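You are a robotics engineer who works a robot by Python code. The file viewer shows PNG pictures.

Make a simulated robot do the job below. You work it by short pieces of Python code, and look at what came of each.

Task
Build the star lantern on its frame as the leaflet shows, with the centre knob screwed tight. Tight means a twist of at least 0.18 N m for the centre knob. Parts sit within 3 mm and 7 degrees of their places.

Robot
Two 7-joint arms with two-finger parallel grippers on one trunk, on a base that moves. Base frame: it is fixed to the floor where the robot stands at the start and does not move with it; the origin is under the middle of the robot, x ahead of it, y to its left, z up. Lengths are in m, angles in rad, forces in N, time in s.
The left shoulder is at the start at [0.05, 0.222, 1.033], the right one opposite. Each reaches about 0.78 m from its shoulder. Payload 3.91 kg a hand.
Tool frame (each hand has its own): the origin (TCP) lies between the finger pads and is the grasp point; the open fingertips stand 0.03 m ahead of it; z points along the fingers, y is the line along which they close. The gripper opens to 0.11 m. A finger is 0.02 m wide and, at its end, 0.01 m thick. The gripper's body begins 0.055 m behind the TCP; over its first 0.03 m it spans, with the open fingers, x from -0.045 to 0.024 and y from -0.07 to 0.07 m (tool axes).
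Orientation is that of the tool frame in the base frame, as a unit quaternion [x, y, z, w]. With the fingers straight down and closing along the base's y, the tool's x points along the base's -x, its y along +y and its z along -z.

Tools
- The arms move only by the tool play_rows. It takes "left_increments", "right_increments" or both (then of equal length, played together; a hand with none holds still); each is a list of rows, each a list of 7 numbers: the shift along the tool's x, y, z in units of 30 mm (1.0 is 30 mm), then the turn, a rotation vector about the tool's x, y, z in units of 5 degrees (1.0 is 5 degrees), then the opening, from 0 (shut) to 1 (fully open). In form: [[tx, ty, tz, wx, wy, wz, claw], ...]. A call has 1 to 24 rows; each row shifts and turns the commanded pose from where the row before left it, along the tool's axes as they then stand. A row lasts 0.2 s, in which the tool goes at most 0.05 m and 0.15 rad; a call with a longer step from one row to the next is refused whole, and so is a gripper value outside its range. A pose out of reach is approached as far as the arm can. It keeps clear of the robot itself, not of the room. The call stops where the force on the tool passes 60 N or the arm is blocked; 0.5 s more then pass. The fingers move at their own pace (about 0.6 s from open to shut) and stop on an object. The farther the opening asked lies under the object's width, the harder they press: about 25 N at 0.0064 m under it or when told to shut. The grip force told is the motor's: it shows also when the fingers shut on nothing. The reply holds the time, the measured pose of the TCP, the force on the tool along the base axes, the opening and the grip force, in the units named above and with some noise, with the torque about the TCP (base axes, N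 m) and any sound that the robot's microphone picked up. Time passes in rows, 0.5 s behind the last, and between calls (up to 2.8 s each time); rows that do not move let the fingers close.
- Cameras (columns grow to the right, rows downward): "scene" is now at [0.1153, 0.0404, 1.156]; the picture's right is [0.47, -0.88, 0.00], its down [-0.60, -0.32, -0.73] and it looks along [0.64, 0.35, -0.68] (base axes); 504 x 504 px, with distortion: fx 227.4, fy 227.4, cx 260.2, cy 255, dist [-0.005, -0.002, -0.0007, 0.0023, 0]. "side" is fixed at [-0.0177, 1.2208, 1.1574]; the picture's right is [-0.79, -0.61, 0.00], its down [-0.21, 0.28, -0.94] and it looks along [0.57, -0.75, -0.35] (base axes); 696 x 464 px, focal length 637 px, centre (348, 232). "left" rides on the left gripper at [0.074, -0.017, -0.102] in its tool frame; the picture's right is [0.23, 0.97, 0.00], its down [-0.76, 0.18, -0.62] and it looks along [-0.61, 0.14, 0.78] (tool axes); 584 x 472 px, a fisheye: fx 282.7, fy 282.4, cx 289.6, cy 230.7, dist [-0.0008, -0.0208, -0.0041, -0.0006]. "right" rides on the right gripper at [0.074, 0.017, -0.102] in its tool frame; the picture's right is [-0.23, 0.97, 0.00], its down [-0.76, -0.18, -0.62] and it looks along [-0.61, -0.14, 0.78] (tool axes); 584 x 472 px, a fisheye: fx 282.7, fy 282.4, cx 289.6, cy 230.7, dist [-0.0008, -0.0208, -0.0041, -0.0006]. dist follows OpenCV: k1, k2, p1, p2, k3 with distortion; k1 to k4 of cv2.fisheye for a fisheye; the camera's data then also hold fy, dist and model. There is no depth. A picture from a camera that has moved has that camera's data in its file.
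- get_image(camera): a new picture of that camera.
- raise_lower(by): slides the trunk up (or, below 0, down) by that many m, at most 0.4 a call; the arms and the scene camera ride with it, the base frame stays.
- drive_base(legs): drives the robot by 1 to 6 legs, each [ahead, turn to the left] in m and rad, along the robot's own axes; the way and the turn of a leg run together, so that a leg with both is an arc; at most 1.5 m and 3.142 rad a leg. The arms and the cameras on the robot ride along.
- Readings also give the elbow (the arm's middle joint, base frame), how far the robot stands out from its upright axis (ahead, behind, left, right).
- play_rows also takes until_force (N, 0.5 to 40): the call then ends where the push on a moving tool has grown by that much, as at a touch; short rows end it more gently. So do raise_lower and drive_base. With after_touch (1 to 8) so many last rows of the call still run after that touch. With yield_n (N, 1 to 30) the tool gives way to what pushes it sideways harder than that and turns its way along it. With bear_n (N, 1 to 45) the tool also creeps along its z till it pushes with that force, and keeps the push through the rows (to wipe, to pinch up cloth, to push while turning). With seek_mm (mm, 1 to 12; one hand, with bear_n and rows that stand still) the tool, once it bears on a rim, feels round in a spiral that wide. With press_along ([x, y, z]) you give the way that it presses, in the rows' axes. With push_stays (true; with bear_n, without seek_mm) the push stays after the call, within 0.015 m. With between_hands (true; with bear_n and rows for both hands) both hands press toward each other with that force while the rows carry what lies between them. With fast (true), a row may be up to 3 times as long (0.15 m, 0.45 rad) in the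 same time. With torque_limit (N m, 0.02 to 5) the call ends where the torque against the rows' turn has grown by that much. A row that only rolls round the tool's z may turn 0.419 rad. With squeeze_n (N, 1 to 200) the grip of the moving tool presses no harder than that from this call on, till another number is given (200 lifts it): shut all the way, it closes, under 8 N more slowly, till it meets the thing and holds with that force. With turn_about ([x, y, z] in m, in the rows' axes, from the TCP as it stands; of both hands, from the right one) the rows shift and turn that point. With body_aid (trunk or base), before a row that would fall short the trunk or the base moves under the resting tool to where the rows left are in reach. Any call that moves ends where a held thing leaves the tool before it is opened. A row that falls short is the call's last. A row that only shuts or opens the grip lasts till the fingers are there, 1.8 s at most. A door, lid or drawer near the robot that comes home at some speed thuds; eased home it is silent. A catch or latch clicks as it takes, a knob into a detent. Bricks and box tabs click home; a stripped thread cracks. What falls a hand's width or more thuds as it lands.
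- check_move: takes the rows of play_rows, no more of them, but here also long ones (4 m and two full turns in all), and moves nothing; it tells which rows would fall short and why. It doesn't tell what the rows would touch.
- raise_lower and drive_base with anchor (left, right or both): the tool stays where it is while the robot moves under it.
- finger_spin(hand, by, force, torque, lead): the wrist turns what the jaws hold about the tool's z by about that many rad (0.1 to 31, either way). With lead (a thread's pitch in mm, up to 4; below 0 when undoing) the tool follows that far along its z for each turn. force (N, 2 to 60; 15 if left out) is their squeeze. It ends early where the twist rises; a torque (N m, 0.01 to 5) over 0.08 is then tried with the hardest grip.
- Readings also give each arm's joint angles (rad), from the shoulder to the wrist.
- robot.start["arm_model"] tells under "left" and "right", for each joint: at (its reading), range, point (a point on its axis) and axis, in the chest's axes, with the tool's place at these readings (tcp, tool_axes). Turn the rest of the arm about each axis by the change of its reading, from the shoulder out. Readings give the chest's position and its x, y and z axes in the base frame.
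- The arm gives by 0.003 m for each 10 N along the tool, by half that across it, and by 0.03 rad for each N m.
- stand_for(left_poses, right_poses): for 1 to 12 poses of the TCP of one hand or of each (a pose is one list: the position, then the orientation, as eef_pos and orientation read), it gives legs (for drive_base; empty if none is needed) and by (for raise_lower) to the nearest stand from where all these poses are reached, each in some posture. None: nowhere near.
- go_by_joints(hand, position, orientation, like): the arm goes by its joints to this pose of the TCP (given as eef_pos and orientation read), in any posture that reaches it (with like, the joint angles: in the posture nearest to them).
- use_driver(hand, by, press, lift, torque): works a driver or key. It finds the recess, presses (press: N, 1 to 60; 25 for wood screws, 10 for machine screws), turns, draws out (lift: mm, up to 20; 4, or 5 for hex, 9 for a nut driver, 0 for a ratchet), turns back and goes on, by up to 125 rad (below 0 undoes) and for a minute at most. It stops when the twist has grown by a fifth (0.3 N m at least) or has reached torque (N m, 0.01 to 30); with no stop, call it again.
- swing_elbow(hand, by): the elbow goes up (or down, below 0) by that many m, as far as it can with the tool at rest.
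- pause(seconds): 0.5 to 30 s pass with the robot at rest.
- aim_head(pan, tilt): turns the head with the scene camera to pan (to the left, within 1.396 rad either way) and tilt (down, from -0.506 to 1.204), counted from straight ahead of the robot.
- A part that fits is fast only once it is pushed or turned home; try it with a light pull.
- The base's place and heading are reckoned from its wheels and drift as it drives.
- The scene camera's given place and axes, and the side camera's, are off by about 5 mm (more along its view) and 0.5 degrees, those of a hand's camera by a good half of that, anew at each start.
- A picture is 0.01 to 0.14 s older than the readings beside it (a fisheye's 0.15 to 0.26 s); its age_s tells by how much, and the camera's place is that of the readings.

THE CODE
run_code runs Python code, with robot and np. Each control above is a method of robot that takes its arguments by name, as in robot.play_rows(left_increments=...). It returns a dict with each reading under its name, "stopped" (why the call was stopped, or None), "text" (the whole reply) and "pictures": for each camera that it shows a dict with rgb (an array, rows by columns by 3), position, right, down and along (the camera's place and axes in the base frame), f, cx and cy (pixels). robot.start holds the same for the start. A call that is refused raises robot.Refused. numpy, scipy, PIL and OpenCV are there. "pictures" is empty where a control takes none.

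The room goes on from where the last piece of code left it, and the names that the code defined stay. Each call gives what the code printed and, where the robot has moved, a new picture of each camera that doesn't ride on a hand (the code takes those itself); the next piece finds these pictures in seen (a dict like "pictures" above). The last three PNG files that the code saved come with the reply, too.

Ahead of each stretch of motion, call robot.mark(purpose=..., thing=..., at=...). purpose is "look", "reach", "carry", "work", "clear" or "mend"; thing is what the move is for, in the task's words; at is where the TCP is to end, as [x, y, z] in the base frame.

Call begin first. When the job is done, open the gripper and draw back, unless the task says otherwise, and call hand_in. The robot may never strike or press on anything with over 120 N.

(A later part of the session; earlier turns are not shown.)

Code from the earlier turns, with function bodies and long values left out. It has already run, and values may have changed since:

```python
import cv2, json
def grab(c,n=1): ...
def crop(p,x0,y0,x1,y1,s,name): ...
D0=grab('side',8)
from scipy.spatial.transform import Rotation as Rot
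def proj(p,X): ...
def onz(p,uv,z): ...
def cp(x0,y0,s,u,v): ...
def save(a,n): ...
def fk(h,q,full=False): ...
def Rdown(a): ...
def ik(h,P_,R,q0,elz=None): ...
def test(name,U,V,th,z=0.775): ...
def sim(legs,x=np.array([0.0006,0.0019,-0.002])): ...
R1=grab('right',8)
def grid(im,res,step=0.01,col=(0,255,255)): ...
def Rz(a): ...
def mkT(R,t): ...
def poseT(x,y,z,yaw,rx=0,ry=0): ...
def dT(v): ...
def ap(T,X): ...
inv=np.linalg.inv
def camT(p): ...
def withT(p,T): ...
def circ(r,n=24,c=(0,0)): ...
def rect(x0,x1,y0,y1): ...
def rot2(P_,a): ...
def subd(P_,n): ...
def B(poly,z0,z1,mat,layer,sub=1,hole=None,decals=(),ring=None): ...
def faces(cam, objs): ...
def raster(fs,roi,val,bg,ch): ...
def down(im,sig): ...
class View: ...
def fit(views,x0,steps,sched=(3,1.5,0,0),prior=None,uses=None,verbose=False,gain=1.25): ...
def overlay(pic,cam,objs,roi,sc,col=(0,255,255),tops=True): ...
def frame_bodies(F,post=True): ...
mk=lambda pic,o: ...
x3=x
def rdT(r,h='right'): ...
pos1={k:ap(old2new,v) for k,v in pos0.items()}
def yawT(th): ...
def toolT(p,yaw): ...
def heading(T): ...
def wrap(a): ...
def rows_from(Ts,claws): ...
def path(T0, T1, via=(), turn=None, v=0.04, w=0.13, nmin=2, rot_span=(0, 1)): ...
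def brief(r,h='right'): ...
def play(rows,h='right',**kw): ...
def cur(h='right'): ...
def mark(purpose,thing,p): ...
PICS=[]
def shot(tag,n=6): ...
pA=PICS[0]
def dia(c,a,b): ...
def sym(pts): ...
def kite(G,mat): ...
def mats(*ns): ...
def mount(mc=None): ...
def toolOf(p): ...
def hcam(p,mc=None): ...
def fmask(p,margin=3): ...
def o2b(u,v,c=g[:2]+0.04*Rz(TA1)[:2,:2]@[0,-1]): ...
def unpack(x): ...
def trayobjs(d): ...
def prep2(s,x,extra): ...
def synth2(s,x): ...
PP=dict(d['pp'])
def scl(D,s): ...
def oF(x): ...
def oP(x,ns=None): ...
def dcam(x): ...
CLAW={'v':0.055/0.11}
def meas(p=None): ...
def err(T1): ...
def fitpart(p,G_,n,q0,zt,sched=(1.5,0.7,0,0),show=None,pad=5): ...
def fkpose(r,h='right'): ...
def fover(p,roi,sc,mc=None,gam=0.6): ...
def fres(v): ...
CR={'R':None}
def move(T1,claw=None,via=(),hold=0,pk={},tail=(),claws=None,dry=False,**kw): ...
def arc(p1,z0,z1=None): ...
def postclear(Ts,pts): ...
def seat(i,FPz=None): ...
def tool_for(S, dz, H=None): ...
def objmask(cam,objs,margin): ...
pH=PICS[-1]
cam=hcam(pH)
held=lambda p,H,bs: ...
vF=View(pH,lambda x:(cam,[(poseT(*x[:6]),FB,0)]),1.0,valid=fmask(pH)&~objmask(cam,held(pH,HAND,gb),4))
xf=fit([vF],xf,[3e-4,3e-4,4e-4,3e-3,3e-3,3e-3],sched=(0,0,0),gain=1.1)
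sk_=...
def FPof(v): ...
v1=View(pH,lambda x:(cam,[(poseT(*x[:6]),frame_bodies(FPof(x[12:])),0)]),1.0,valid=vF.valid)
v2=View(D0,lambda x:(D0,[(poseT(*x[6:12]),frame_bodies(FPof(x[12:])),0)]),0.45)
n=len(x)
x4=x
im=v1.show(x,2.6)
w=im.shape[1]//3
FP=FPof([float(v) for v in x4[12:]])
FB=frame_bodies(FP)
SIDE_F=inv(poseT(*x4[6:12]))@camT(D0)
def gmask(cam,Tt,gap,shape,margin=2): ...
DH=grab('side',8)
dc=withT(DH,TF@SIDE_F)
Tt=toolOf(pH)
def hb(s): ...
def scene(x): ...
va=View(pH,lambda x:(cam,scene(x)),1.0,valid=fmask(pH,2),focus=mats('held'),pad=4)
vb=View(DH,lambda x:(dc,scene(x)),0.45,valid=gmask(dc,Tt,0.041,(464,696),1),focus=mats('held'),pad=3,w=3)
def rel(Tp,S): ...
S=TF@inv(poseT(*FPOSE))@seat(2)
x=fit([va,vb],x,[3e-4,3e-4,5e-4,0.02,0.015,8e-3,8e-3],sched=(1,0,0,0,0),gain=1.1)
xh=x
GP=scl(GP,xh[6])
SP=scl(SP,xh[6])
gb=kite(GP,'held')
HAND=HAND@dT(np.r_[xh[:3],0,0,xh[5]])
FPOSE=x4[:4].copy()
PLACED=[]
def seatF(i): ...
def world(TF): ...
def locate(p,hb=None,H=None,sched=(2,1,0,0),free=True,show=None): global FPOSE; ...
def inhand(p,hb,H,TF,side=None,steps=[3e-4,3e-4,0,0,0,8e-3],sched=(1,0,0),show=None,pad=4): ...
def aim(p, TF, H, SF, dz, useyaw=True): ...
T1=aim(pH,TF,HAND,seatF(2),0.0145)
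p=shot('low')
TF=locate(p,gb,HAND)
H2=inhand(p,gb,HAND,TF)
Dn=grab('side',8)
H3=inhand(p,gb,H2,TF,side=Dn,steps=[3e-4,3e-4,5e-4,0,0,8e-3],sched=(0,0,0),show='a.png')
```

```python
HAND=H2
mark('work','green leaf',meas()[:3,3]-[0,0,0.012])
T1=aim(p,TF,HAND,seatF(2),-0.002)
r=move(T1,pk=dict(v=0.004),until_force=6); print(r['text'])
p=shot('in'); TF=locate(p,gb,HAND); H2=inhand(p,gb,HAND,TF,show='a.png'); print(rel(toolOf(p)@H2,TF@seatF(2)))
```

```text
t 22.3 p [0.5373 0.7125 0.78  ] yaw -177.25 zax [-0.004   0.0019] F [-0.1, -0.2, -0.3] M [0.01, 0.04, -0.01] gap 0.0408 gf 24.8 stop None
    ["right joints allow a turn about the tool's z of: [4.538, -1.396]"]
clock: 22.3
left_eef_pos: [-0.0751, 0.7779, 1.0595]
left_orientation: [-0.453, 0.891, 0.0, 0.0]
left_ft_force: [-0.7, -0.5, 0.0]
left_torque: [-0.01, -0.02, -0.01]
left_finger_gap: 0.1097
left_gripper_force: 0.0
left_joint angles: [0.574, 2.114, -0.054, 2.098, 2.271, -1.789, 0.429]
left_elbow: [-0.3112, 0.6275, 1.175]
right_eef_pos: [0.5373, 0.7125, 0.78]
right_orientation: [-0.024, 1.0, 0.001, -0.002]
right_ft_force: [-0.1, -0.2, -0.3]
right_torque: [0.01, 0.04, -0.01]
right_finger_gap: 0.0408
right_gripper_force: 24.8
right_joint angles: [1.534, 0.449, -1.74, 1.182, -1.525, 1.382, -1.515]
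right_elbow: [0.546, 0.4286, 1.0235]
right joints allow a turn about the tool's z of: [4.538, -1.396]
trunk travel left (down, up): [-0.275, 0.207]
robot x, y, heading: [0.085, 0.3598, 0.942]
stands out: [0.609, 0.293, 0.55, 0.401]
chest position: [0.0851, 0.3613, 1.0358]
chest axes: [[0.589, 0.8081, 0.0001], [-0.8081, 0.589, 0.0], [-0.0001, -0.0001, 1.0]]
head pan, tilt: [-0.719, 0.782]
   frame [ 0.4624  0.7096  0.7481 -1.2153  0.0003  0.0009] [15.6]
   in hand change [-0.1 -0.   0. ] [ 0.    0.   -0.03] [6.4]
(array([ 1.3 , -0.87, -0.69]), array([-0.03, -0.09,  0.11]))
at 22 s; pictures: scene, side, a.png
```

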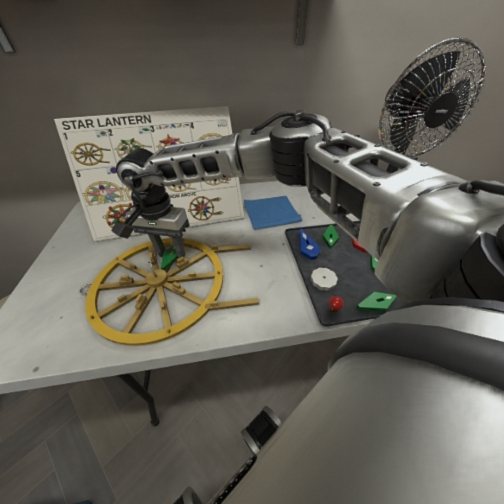

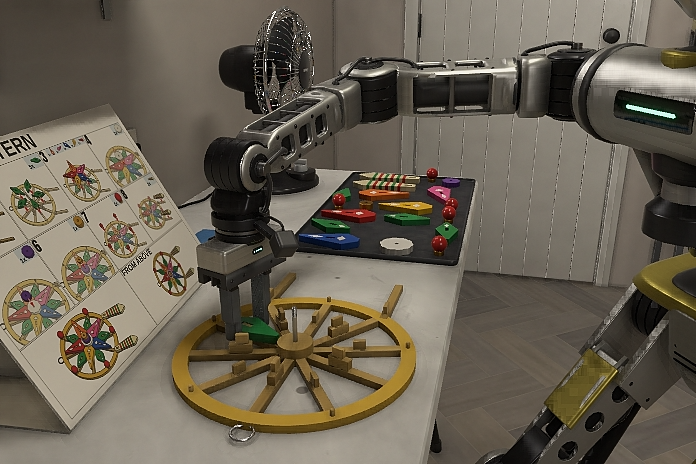

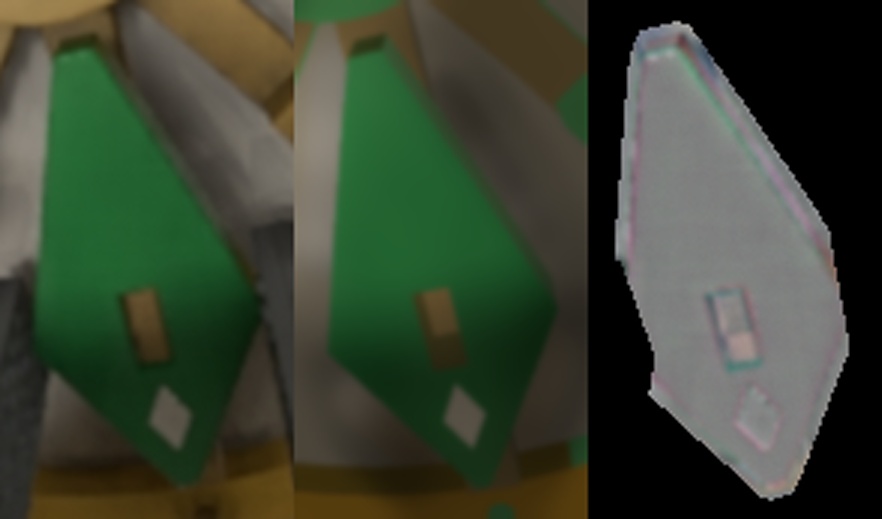

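```python
def zrows(d,n,c=None): return [[0,0,d/n/0.03,0,0,0,CLAW['v'] if c is None else c]]*n
r=play(zrows(0.008,8),until_force=14); print([l for l in r['text'].split('\n') if 'left' not in l])
p=shot('pressed'); TF=locate(p,gb,HAND); H2=inhand(p,gb,HAND,TF,show='a.png'); print(rel(toolOf(p)@H2,TF@seatF(2)))
Dn=grab('side',8); crop(Dn,200,290,330,370,9,'b.png')
```

```text
t 24.6 p [0.5372 0.7148 0.7812] yaw -177.59 zax [-0.0041  0.0059] F [1.0, -0.2, 1.9] M [-0.04, 0.02, -0.03] gap 0.0408 gf 25.1 stop stopped in row 8 (right hand): the force on the tool changed by as much as was asked; the commanded pose now lies on the row's line, as far along as the tool got
    ["right joints allow a turn about the tool's z of: [4.538, -1.396]", "stopped in row 8 (right hand): the force on the tool changed by as much as was asked; the commanded pose now lies on the row's line, as far along as the tool got"]
['clock: 24.6', 'right_eef_pos: [0.5372, 0.7148, 0.7812]', 'right_orientation: [-0.021, 1.0, 0.003, -0.002]', 'right_ft_force: [1.0, -0.2, 1.9]', 'right_torque: [-0.04, 0.02, -0.03]', 'right_finger_gap: 0.0408', 'right_gripper_force: 25.1', 'right_joint angles: [1.532, 0.445, -1.738, 1.175, -1.527, 1.382, -1.517]', 'right_elbow: [0.5471, 0.4298, 1.022]', "right joints allow a turn about the tool's z of: [4.538, -1.396]", 'robot x, y, heading: [0.085, 0.3598, 0.942]', 'stands out: [0.61, 0.293, 0.55, 0.4]', 'chest position: [0.085, 0.3613, 1.0357]', 'chest axes: [[0.5889, 0.8082, 0.0002], [-0.8082, 0.5889, -0.0001], [-0.0002, -0.0002, 1.0]]', 'head pan, tilt: [-0.719, 0.782]', "stopped in row 8 (right hand): the force on the tool changed by as much as was asked; the commanded pose now lies on the row's line, as far along as the tool got"]
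   frame [ 0.4628  0.7101  0.7493 -1.2121  0.0006 -0.0011] [14.4]
   in hand change [-0.14  0.02  0.  ] [ 0.    0.   -0.01] [7.1]
(array([ 1.96, -0.23, -2.11]), array([-0.06, -0.15,  0.04]))
at 25 s; pictures: scene, side, a.png, b.png
```

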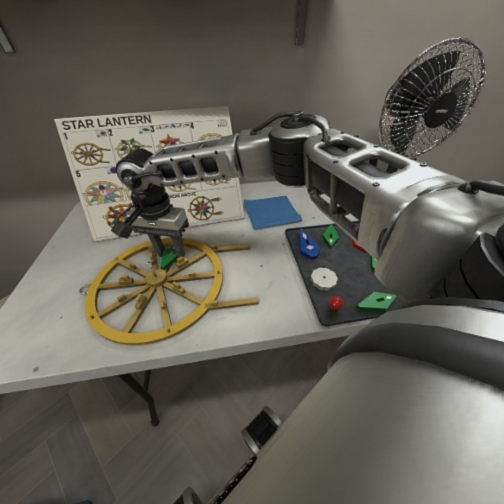

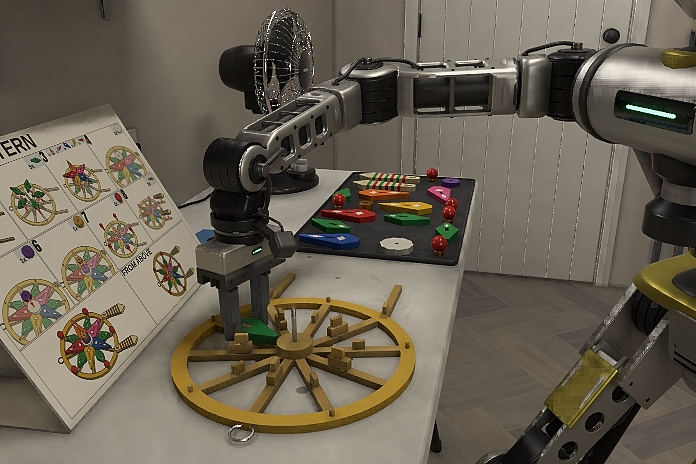

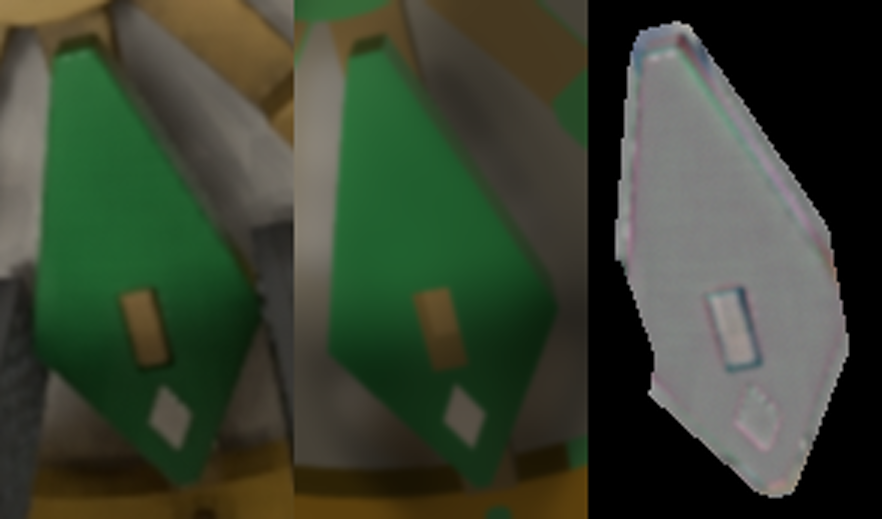

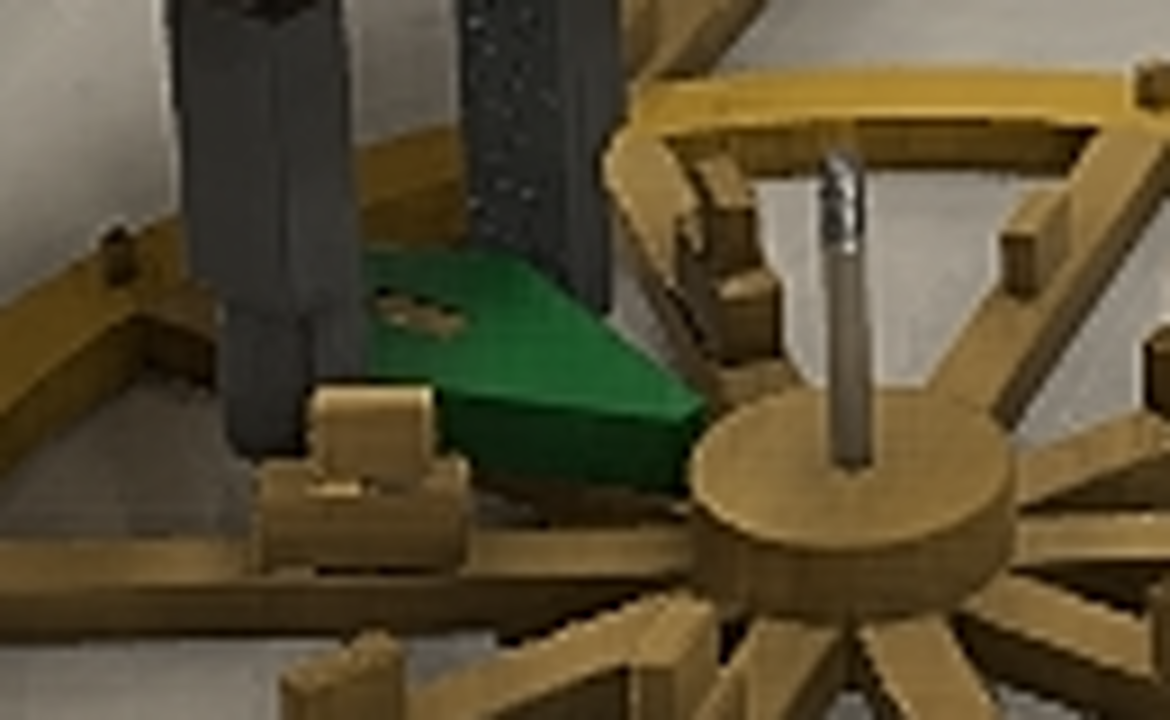

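```python
k=0.9834; GP=scl(GP,k); SP=scl(SP,k); GP['t']=SP['t']=0.012; gb=kite(GP,'held'); ZT=0.7562
HAND=HAND@dT(np.array([-0.0013,0,0.0021,0,0,0])); HAND=inhand(p,gb,HAND,TF); print(rel(toolOf(p)@HAND,TF@seatF(2)),HAND[:3,3])
r=play(zrows(-0.004,2)+zrows(0,3),until_force=4)
p=shot('pull'); TF=locate(p,gb,HAND); H2=inhand(p,gb,HAND,TF,show='a.png'); print(rel(toolOf(p)@H2,TF@seatF(2)))
Dp=grab('side',8); crop(Dp,200,290,330,370,9,'b.png')
def sidefit(D,x0=None):
    v=View(D,lambda x:(D,world(poseT(*x))),0.45,valid=gmask(withT(D,TF@SIDE_F),meas(),0.05,(464,696),6))
    return fit([v],x4[6:12] if x0 is None else x0,[4e-4,4e-4,4e-4,3e-3,3e-3,3e-3],sched=(2,1,0,0),gain=1.1)
print(x4[6:12],sidefit(Dn),sidefit(Dp),sep='\n')
```

```text
in hand change [-0.04  0.26  0.  ] [0.   0.   0.02] [7.1]
(array([ 0.75,  0.02, -0.01]), array([-0.06, -0.15,  0.06])) [-0.002  -0.0005  0.0317]
t 25.7 p [0.5358 0.7145 0.7842] yaw -177.36 zax [-0.006   0.0019] F [0.9, -0.4, 0.1] M [-0.02, 0.01, -0.02] gap 0.0408 gf 24.7 stop None
    ["right joints allow a turn about the tool's z of: [4.538, -1.396]"]
   frame [ 0.4606  0.7107  0.7492 -1.2111 -0.0016  0.0002] [16.7]
   in hand change [-0.09  0.04  0.  ] [ 0.    0.   -0.02] [6.2]
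(array([-0.21,  0.11,  3.34]), array([-0.06, -0.19, -0.07]))
[ 0.447   0.7219  0.7535 -1.1868 -0.0031  0.0035]
[ 0.4465  0.7211  0.7528 -1.1883 -0.0025  0.0028]
[ 0.4452  0.721   0.7525 -1.1858 -0.003   0.0021]
at 26 s; pictures: scene, side, a.png, b.png
```

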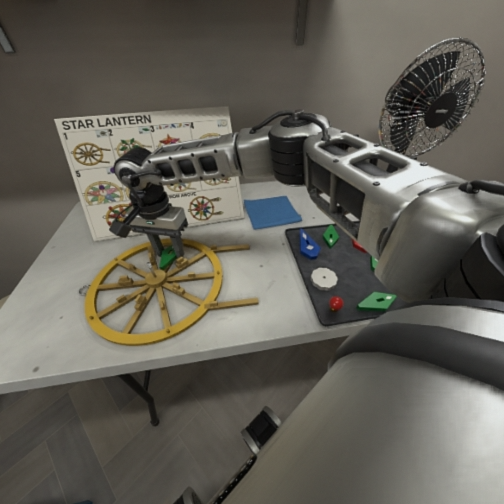

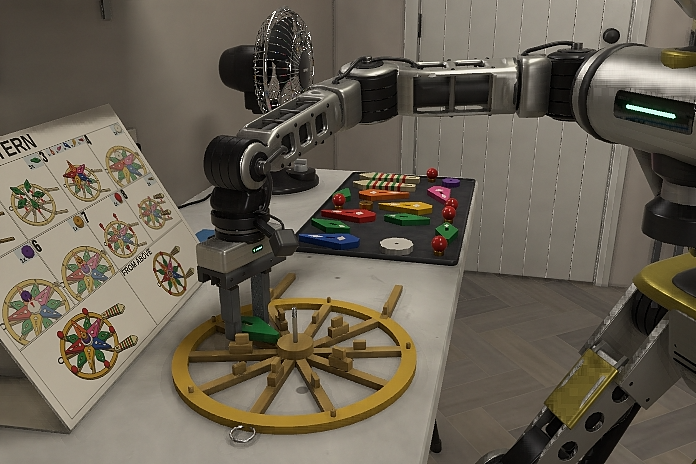

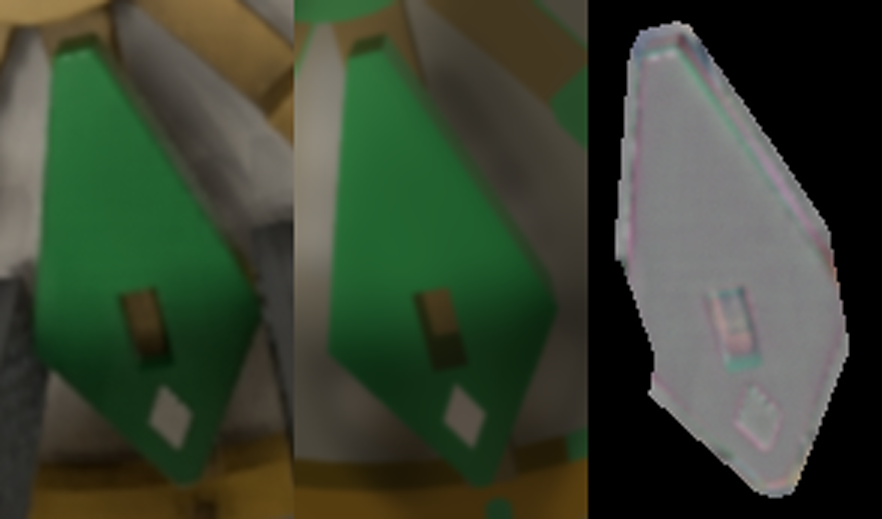

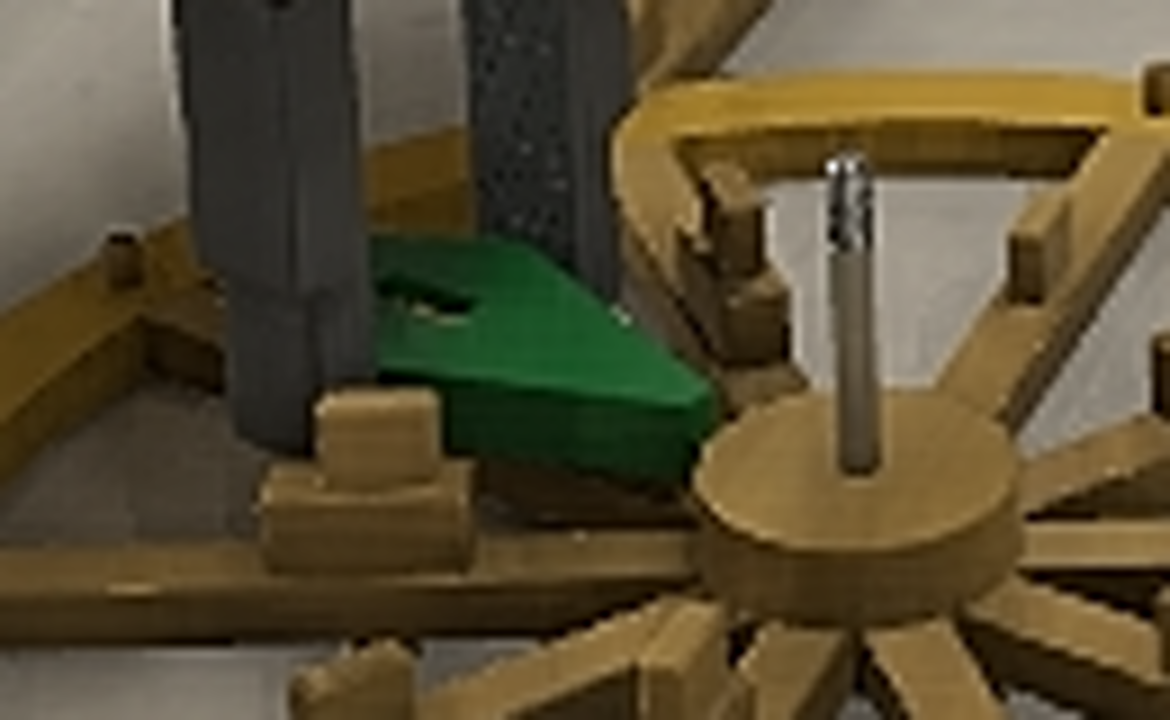

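```python
r=play(zrows(0.018,12),until_force=30)
p=shot('pressed2'); TF=locate(p,gb,HAND); H2=inhand(p,gb,HAND,TF); print(rel(toolOf(p)@H2,TF@seatF(2)))
H3=inhand(p,gb,HAND,TF,steps=[3e-4,3e-4,5e-4,0,0.015,8e-3],sched=(0,0,0)); print(rel(toolOf(p)@H3,TF@seatF(2)))
pp1=[q_ for q_ in PICS if q_['tag']=='pressed'][0]
save(np.hstack([crop(pp1,260,175,320,250,10,None),crop(p,260,175,320,250,10,None)]),'a.png')
```

```text
t 28.4 p [0.5359 0.7146 0.7798] yaw -177.48 zax [-0.     0.002] F [-1.0, -6.7, 23.3] M [-0.21, 0.02, 0.0] gap 0.0408 gf 24.7 stop None
    ["right joints allow a turn about the tool's z of: [4.538, -1.396]"]
   frame [ 0.4606  0.7098  0.7488 -1.209   0.0004 -0.0038] [14.7]
   in hand change [-0.05  0.01  0.  ] [ 0.    0.   -0.03] [6.8]
(array([ 0.72, -0.35, -0.13]), array([ 0.02, -0.33, -0.16]))
   in hand change [-0.1   0.04  0.38] [ 0.   -0.72  0.02] [6.7]
(array([ 0.68, -0.33,  0.25]), array([ 0.02, -1.05, -0.11]))
at 28 s; pictures: scene, side, a.png
```

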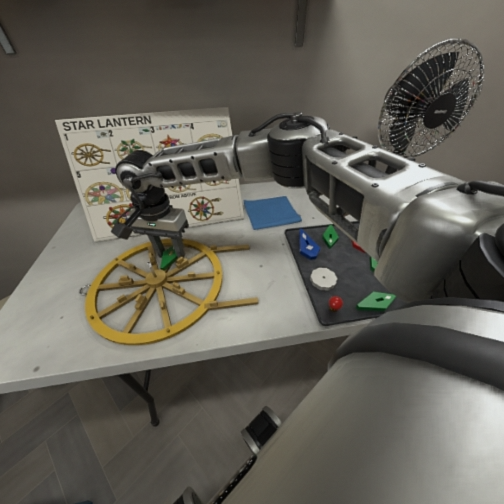

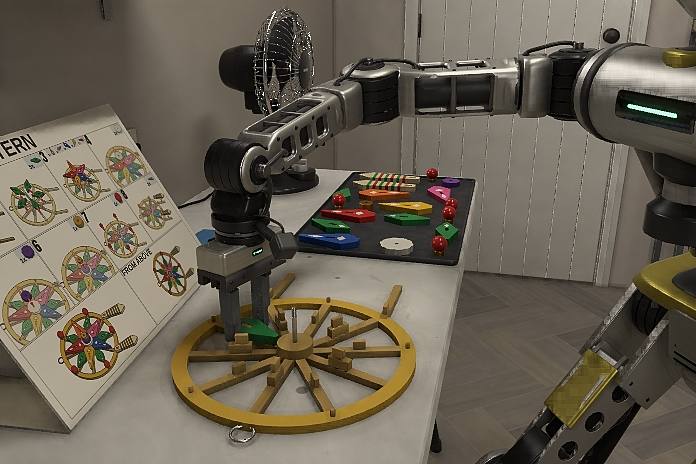

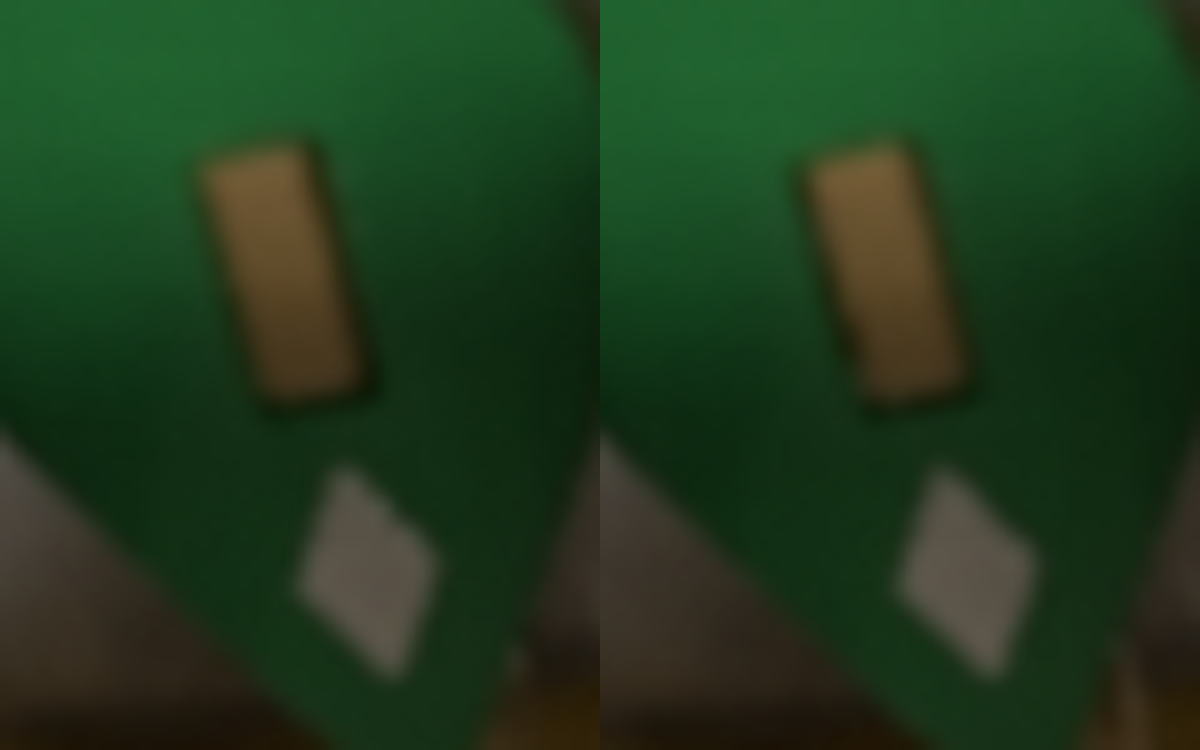

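```python
r=play(zrows(-0.0172,4)+zrows(0,2))
p=shot('pull2'); TF=locate(p,gb,HAND); H2=inhand(p,gb,HAND,TF); print(rel(toolOf(p)@H2,TF@seatF(2)))
save(crop(p,260,175,320,250,10,None),'a.png')
```

```text
t 29.7 p [0.5375 0.7148 0.7831] yaw -177.48 zax [-0.002 -0.   ] F [-0.2, -0.1, 0.6] M [-0.02, -0.01, -0.01] gap 0.0406 gf 24.8 stop None
    ["right joints allow a turn about the tool's z of: [4.538, -1.396]"]
   frame [ 0.4612  0.7092  0.7493 -1.2097  0.0002 -0.0013] [14.2]
   in hand change [ 0.32 -0.14  0.  ] [0.   0.   0.12] [6.5]
(array([ 1.14, -0.64,  3.33]), array([-0.33, -0.17,  0.03]))
at 30 s; pictures: scene, side, a.png
```

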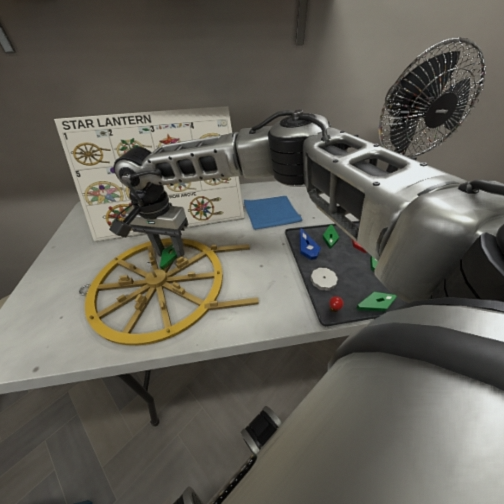

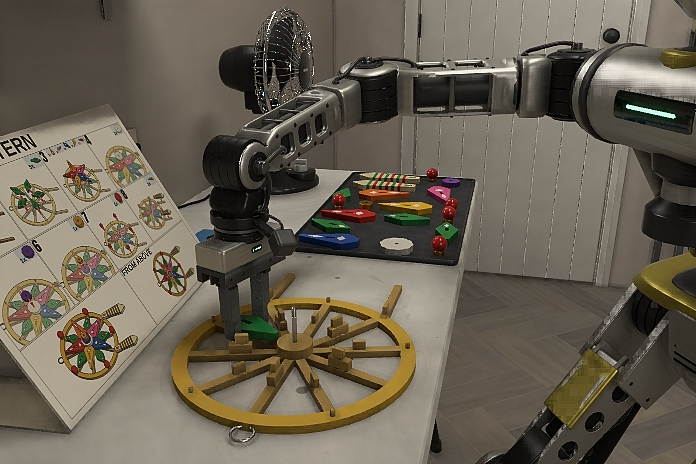

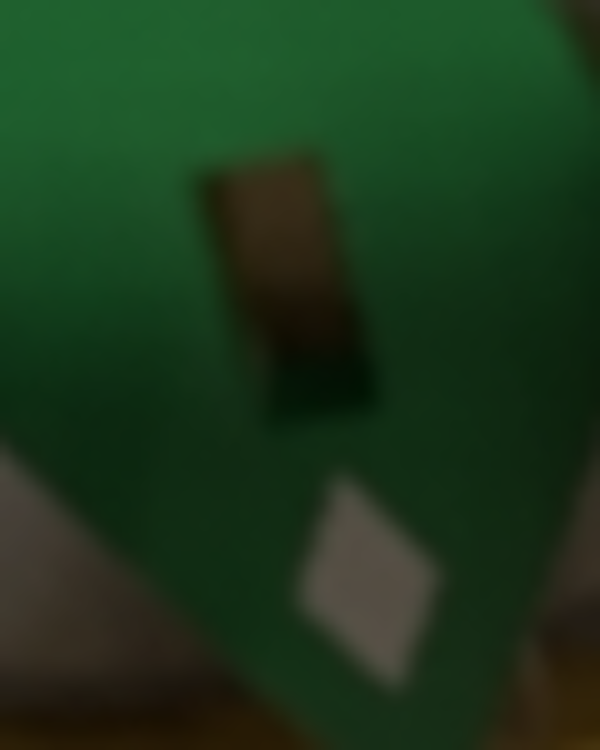

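```python
def initq(p,uv_slot,uv_tip,z=None):
    z=ZT if z is None else z; c=hcam(p); a=onz(c,uv_slot,z); b=onz(c,uv_tip,z); return np.r_[a[:2],np.arctan2(*(b-a)[1::-1])]
PP['G1']=fitpart(R1,GP,'G1',initq(R1,cp(0,30,6,268,735),cp(0,30,6,292,648)),ZT,pad=3); print(PP['G1'],pos1['G1'],fit.rms)
PP['blue']=fitpart(R1,SP,'blue',initq(R1,cp(0,30,6,389,725),cp(0,30,6,402,870)),ZT,pad=3); print(PP['blue'],pos1['blue'],fit.rms)
PP['red']=fitpart(R1,SP,'red',initq(R1,cp(0,30,6,157,680),cp(0,30,6,172,805)),ZT,pad=3); print(PP['red'],pos1['red'],fit.rms)
PP['orange']=fitpart(pA,SP,'orange',initq(pA,cp(0,0,2.6,303,678),cp(0,0,2.6,220,582)),ZT,pad=3); print(PP['orange'],pos1['orange'],fit.rms)
PP['pink']=fitpart(pA,SP,'pink',initq(pA,cp(0,0,2.6,122,463),cp(0,0,2.6,178,372)),ZT,pad=3); print(PP['pink'],pos1['pink'],fit.rms)
PP['G5']=np.r_[pos1['G5'][:2]+(PP['orange'][:2]-pos1['orange'][:2]),yawT(180)]
def setdown(d=0.008,f=4): return play(zrows(d,4),until_force=f)
def leave_to(T1,w_open,w_next,turn=None,zc=0.87,thing='',at=None,check=True):
    # open a little, rise, and flow on to the next hover
    M=meas(); mark('clear',leave_to.thing,M[:3,3]+[0,0,0.03]); CLAW['v']=w_open/0.11
    play([[0,0,0,0,0,0,CLAW['v']]])
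    mark('reach',thing,T1[:3,3] if at is None else at); leave_to.thing=thing
    def cl(Ts):
        d=np.array([np.linalg.norm(T[:3,3]-M[:3,3]) for T in Ts]); return (w_open+(w_next-w_open)*np.clip((d-0.05)/0.15,0,1))/0.11
    kw=dict(claw=w_next/0.11,via=arc(T1[:3,3],zc),claws=cl,hold=1,pk=dict(turn=turn,rot_span=(0.08,0.97)))
    Ts,rows=move(T1,dry=True,**kw); print('   rows',len(rows),'post clearance',postclear(Ts,np.zeros((1,3))))
    if check:
        t=robot.check_move(right_increments=rows[:24])['text']
        if 'every row is in reach' not in t: print(t); return None
    r=move(T1,**kw); print('   q',r['right_joint angles']); return r
leave_to.thing='green leaf'
mark('work','green leaf',meas()[:3,3]-[0,0,0.0033]); setdown()
PLACED.append((seatF(2),kite(GP,'g2'),0.5))
q=PP['G1']; T1=toolT([q[0],q[1],0.81],q[2])
leave_to(T1,0.047,0.055,thing='green leaf',at=[q[0],q[1],0.777]); err(T1)
p=shot('overG1'); q=fitpart(p,GP,'G1',q,ZT); print(q,fit.rms); crop(p,0,0,584,300,2.2,'a.png')
```

```text
[0.6944 0.3255 3.1056] [0.6946 0.3266 0.758 ] [10.3]
[0.6559 0.3855 0.3761] [0.6568 0.3869 0.758 ] [6.7]
[0.7106 0.2515 0.388 ] [0.7103 0.2518 0.758 ] [8.8]
[ 0.7309  0.1008 -2.5667] [0.729  0.0959 0.758 ] [8.1]
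[0.6267 0.0288 2.2642] [0.6238 0.0227 0.758 ] [6.8]
t 31.0 p [0.5357 0.7146 0.7794] yaw -177.48 zax [ 0.    -0.002] F [-0.4, 0.5, 0.1] M [0.01, 0.04, 0.02] gap 0.0406 gf 24.7 stop stopped in row 4 (right hand): the force on the tool changed by as much as was asked; the commanded pose now lies on the row's line, as far along as the tool got
    ["right joints allow a turn about the tool's z of: [4.538, -1.396]", "stopped in row 4 (right hand): the force on the tool changed by as much as was asked; the commanded pose now lies on the row's line, as far along as the tool got"]
t 31.5 p [0.5378 0.7152 0.7794] yaw -177.48 zax [-0.002 -0.002] F [-0.5, -0.1, 0.7] M [0.04, -0.02, -0.01] gap 0.0466 gf 0.1 stop None
    ["right joints allow a turn about the tool's z of: [4.538, -1.396]"]
   rows 15 post clearance 72.0
t 34.7 p [0.6954 0.3273 0.8066] yaw 178.28 zax [0.0021 0.004 ] F [0.4, 0.0, -0.1] M [-0.02, -0.03, 0.03] gap 0.0547 gf 0.1 stop None
    ["right joints allow a turn about the tool's z of: [5.061, -0.873]"]
   q [1.574, 1.656, -1.7, 1.749, -1.592, 1.443, -2.077]
   err mm [ 2.87 -0.24 -1.34] deg [0.24 0.04 0.38] | eef-cam [-1.9  2.  -2.1]
[0.6942 0.3248 3.1389] [6.8]
at 35 s; pictures: scene, side, a.png
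```

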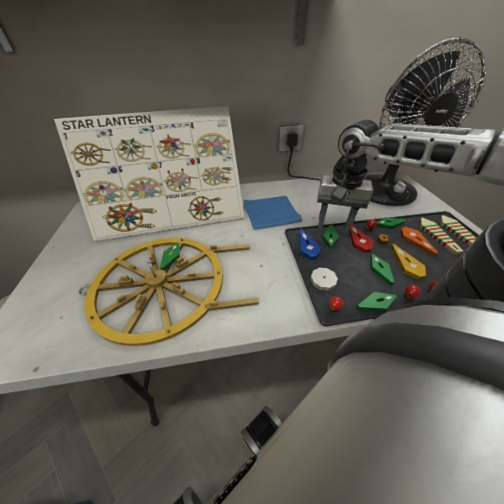

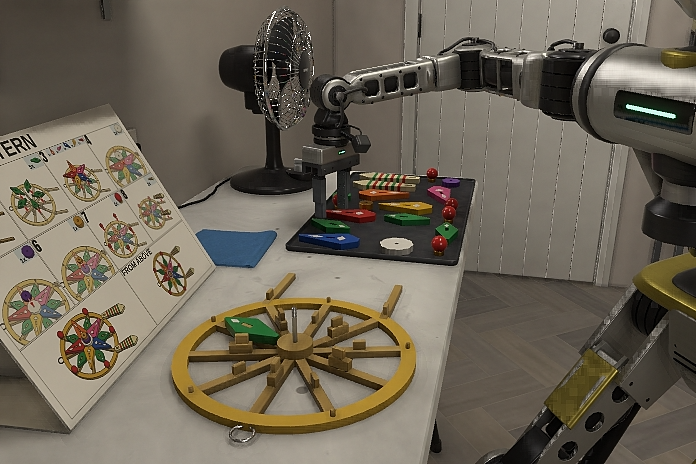

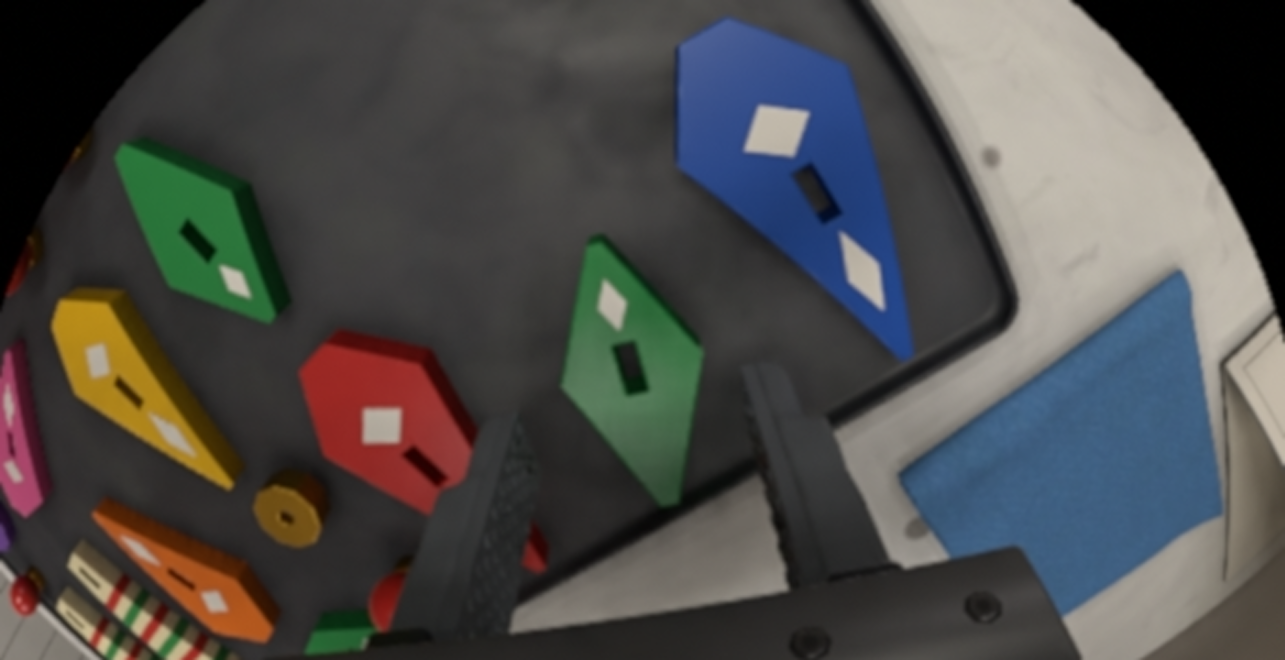

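```python
def fitobj(p,bs,q0,zb,sched=(1.5,0.7,0,0),steps=[3e-4,3e-4,8e-3,5e-4],show=None,pad=5,others=(),valid=None):
    fo=set(b['mat'] for b in bs)|set(m for b in bs for _,m in b['decals']); cam=hcam(p)
    v=View(p,lambda x:(cam,list(others)+[(poseT(x[0],x[1],x[3],x[2]),bs,0)]),1.0,valid=fmask(p) if valid is None else valid,pad=pad,focus=fo)
    x=fit([v],np.r_[q0[:3],zb],steps,sched=sched,gain=1.1,prior=(np.r_[q0[:3],zb],[1,1,10,0.002]))
    if show: save(v.show(x,3),show)
    print('   part',x,fit.rms); return x
def grasp(p,x,bs,flip,gx=0.0,hz=0.033,show=None):
    # x: part pose (x,y,yaw,z of underside) in picture p; gx: grip point along the part
    global HAND
    Tp=poseT(x[0],x[1],x[3],x[2]); T1=toolT(ap(Tp,[gx,0,hz]),x[2]+(np.pi if flip else 0))
    move(T1,via=[T1[:3,3]+[0,0,0.015]],pk=dict(v=0.012),hold=1,tail=[[0,0,0,0,0,0,0]])
    pg=shot('grip'); H0=inv(T1)@Tp; Tq=toolOf(pg)@H0
    xg=fitobj(pg,bs,np.r_[Tq[:2,3],heading(Tq)],Tq[2,3],sched=(1.5,0.7,0,0,0),show=show,pad=4,valid=fmask(pg,2))
    HAND=inv(toolOf(pg))@poseT(xg[0],xg[1],xg[3],xg[2]); print('   in hand',(HAND[:3,3]*1000).round(2),np.rad2deg(wrap(heading(toolOf(pg))-xg[2])).round(2)); return pg
def outline(bs): return np.vstack([np.c_[subd(b['poly'],4),np.full(4*len(b['poly']),b['z0'])] for b in bs])
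def carry(SF,dz,bs,thing,turn=None,zc=0.87,yaw=None,check=True):
    S=poseT(*FPOSE)@SF; T1=tool_for(S,dz)
    if yaw is not None: R=Rdown(yaw); T1=mkT(R,S[:3,3]+[0,0,dz]-R@HAND[:3,3])
    kw=dict(via=arc(T1[:3,3],zc),hold=1,pk=dict(turn=turn,rot_span=(0.08,0.92)))
    Ts,rows=move(T1,dry=True,**kw); pc=postclear(Ts,ap(HAND,outline(bs))); print('   rows',len(rows),'post clearance',pc)
    if check:
        t=robot.check_move(right_increments=rows[:24])['text']
        if 'every row is in reach' not in t or pc<8: print(t); return None
    mark('carry',thing,T1[:3,3]-[0,0,dz]); r=move(T1,**kw); print('   q',r['right_joint angles']); return r
def look(bs,SF,tag='hover',show=None,steps=[3e-4,3e-4,0,0,0,8e-3]):
    global HAND,TF,pL
    pL=shot(tag); TF=locate(pL,bs,HAND); HAND=inhand(pL,bs,HAND,TF,show=show,steps=steps); e=rel(toolOf(pL)@HAND,TF@SF); print('   off seat',*e); return e
x=fitobj(p,gb,q,ZT-0.012)
grasp(p,x,gb,False)
if carry(seatF(8),0.020,gb,'green leaf'): look(gb,seatF(8),show='b.png'); crop(pL,0,0,584,300,2.2,'a.png')
```

```text
part [0.6951 0.3244 3.137  0.7416] [5.1]
t 36.9 p [0.6901 0.3254 0.7737] yaw 179.77 zax [0.    0.002] F [0.0, 1.2, -0.6] M [0.0, 0.0, -0.01] gap 0.0408 gf 24.8 stop None
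    ["right joints allow a turn about the tool's z of: [5.061, -0.873]"]
   part [0.6944 0.3232 3.1417 0.7437] [5.5]
   in hand [-3.05 -0.39 31.3 ] -0.09
   rows 16 post clearance 26.8
t 40.4 p [0.397  0.6591 0.7991] yaw -141.1 zax [0.0012 0.0026] F [0.2, -0.7, 0.4] M [0.01, 0.01, -0.03] gap 0.0408 gf 24.4 stop None
    ["right joints allow a turn about the tool's z of: [4.538, -1.396]"]
   q [1.491, 0.494, -1.634, 1.759, -1.66, 1.484, -1.606]
   frame [ 0.4614  0.7107  0.7477 -1.2109  0.0025  0.0008] [7.8]
   in hand change [-0.03 -0.01  0.  ] [0.   0.   0.25] [7.1]
   off seat [ 1.18  2.86 20.9 ] [ 0.07 -0.01  0.67]
at 40 s; pictures: scene, side, b.png, a.png
```

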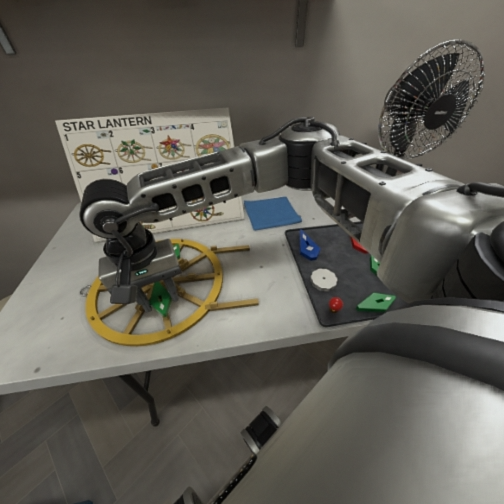

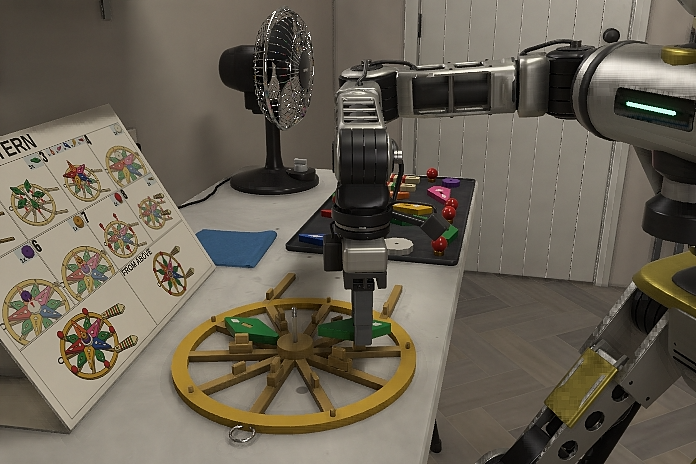

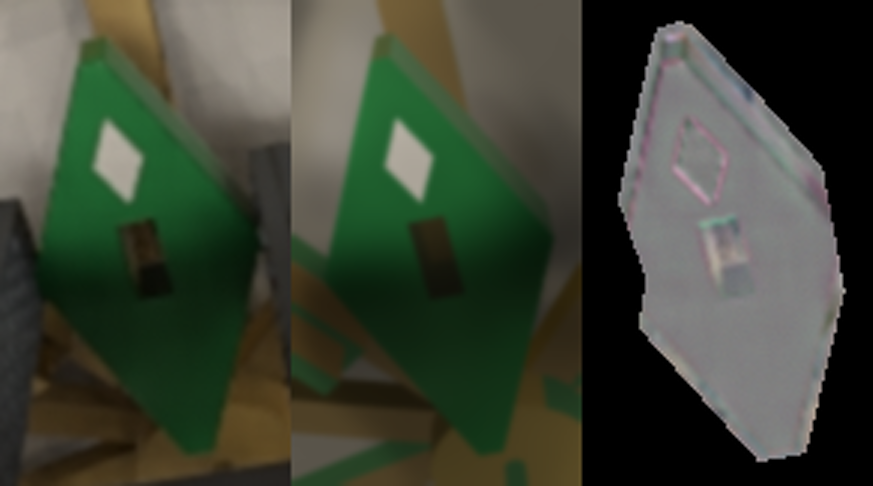

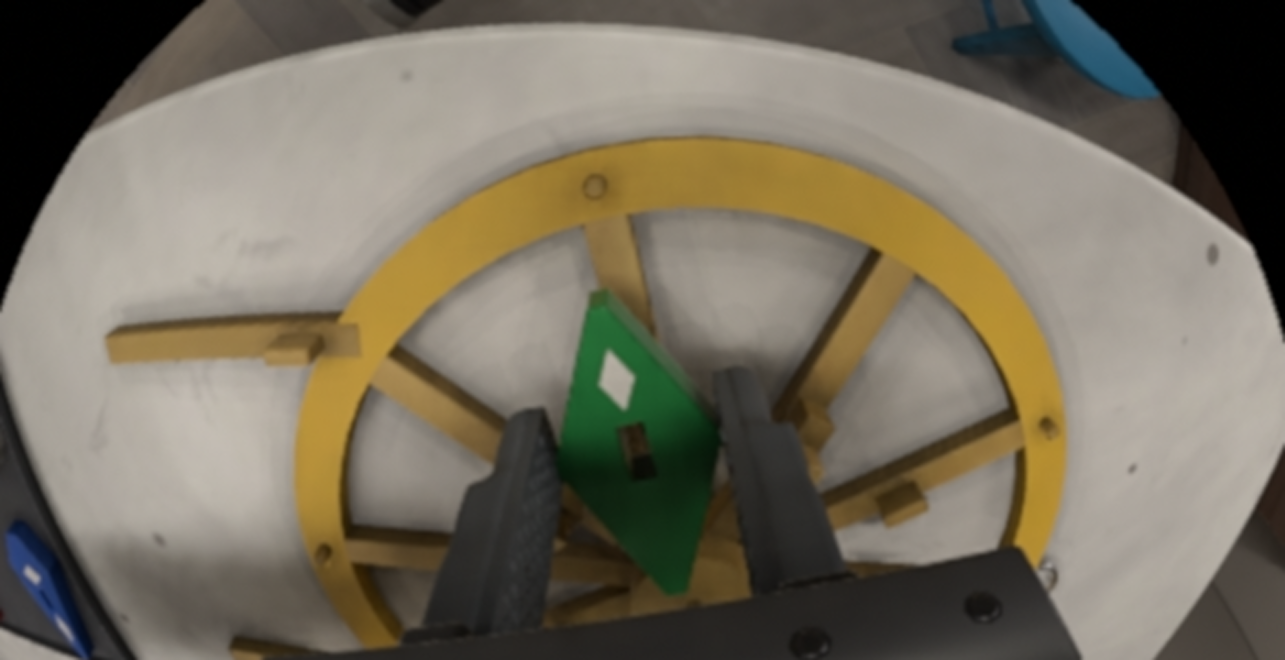

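```python
def settle(bs,SF,h,tol=0.55,useyaw=True,nmax=3,bias=(0,0)):
    # close in on the point h over the seat, by what the hand camera shows
    SB=SF@mkT(np.eye(3),[bias[0],bias[1],0])
    for i in range(nmax):
        move(aim(pL,TF,HAND,SB,h,useyaw),pk=dict(v=0.004),hold=1); e,a=look(bs,SB,'low')
        if np.abs(e[:2]).max()<tol and (not useyaw or abs(a[2])<1.2): return True
        h=min(h,e[2]/1000-0.0003) if e[2]/1000>h-0.0015 else e[2]/1000
    return False
def insert(bs,SF,thing,f=5,useyaw=True,over=0.005,bias=(0,0)):
    SB=SF@mkT(np.eye(3),[bias[0],bias[1],0]); T1=aim(pL,TF,HAND,SB,-over,useyaw); mark('work',thing,T1[:3,3]+[0,0,over])
    r=move(T1,pk=dict(v=0.004),until_force=f); return look(bs,SF,'seated',show='b.png')
def brief(r,h='right'):
    T=rdT(r,h)
    print('t',r['clock'],'p',np.array(r[h+'_eef_pos']),'yaw',round(np.rad2deg(heading(T)),1),'F',r[h+'_ft_force'],'M',r[h+'_torque'],'gap',r[h+'_finger_gap'],'gf',r[h+'_gripper_force'],'stop',(r['stopped'] or '')[:95])
    ex=[l for l in r['text'].split('\n') if not l.startswith(('clock','left_','right_','trunk travel','robot x','stands out','chest','head pan','stopped in row','right joints allow','left joints allow'))]
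    if ex: print('   ',ex)
if settle(gb,seatF(8),0.015): insert(gb,seatF(8),'green leaf')
```

```text
t 41.4 p [0.3959 0.6617 0.7948] yaw -141.6 F [0.7, -0.5, -0.3] M [0.02, 0.0, -0.02] gap 0.0408 gf 24.7 stop 
   frame [ 0.4606  0.7106  0.7495 -1.2113 -0.0001 -0.0001] [8.0]
   in hand change [-0.02  0.02  0.  ] [ 0.    0.   -0.06] [7.2]
   off seat [ 0.64 -0.79 15.98] [0.01 0.09 0.05]
t 42.1 p [0.396  0.6623 0.7937] yaw -141.6 F [0.0, 0.4, 0.2] M [-0.01, 0.01, -0.04] gap 0.0408 gf 25.0 stop 
   frame [ 0.4609  0.7108  0.7487 -1.2115  0.002  -0.0007] [7.6]
   in hand change [-0.01 -0.    0.  ] [0.   0.   0.03] [7.1]
   off seat [ 0.43 -1.12 14.38] [-0.01  0.02  0.12]
t 42.8 p [0.3961 0.6622 0.7936] yaw -142.0 F [0.1, 0.4, -0.8] M [0.0, -0.02, 0.01] gap 0.0408 gf 25.2 stop 
   frame [ 0.4602  0.7104  0.7504 -1.2124  0.002   0.0003] [8.2]
   in hand change [-0.03 -0.02  0.  ] [0.   0.   0.06] [7.2]
   off seat [-0.12 -0.84 14.14] [-0.01 -0.08 -0.36]
at 43 s; pictures: scene, side
```

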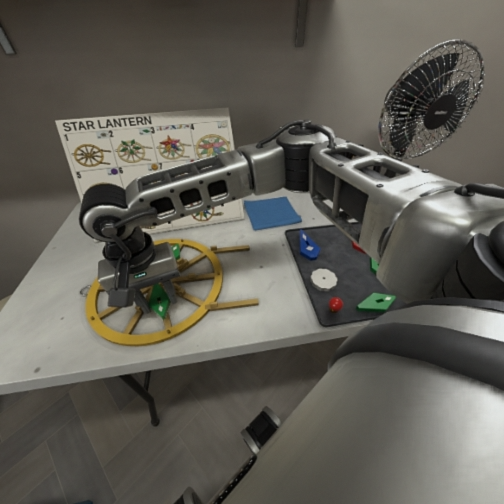

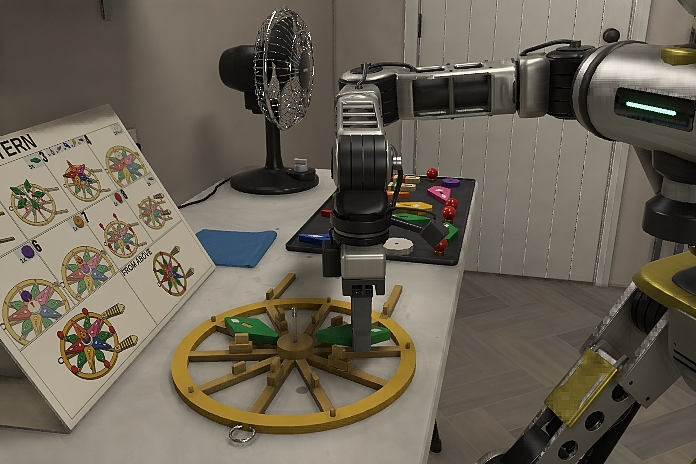

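```python
mark('work','green leaf',meas()[:3,3]-[0,0,0.014])
r=play(zrows(0.020,5),until_force=5); look(gb,seatF(8),'seated',show='b.png')
```

```text
t 44.4 p [0.3989 0.6636 0.7801] yaw -142.0 F [-0.8, -0.6, 1.6] M [0.0, -0.02, -0.03] gap 0.0408 gf 24.5 stop stopped in row 5 (right hand): the force on the tool changed by as much as was asked; the comma
   frame [ 0.4629  0.7127  0.7499 -1.2151 -0.0004  0.0005] [9.7]
   in hand change [-0.05  0.06  0.  ] [ 0.    0.   -0.09] [7.3]
   off seat [-0.22  0.09  0.36] [ 0.04  0.15 -0.18]
at 44 s; pictures: scene, side, b.png
```

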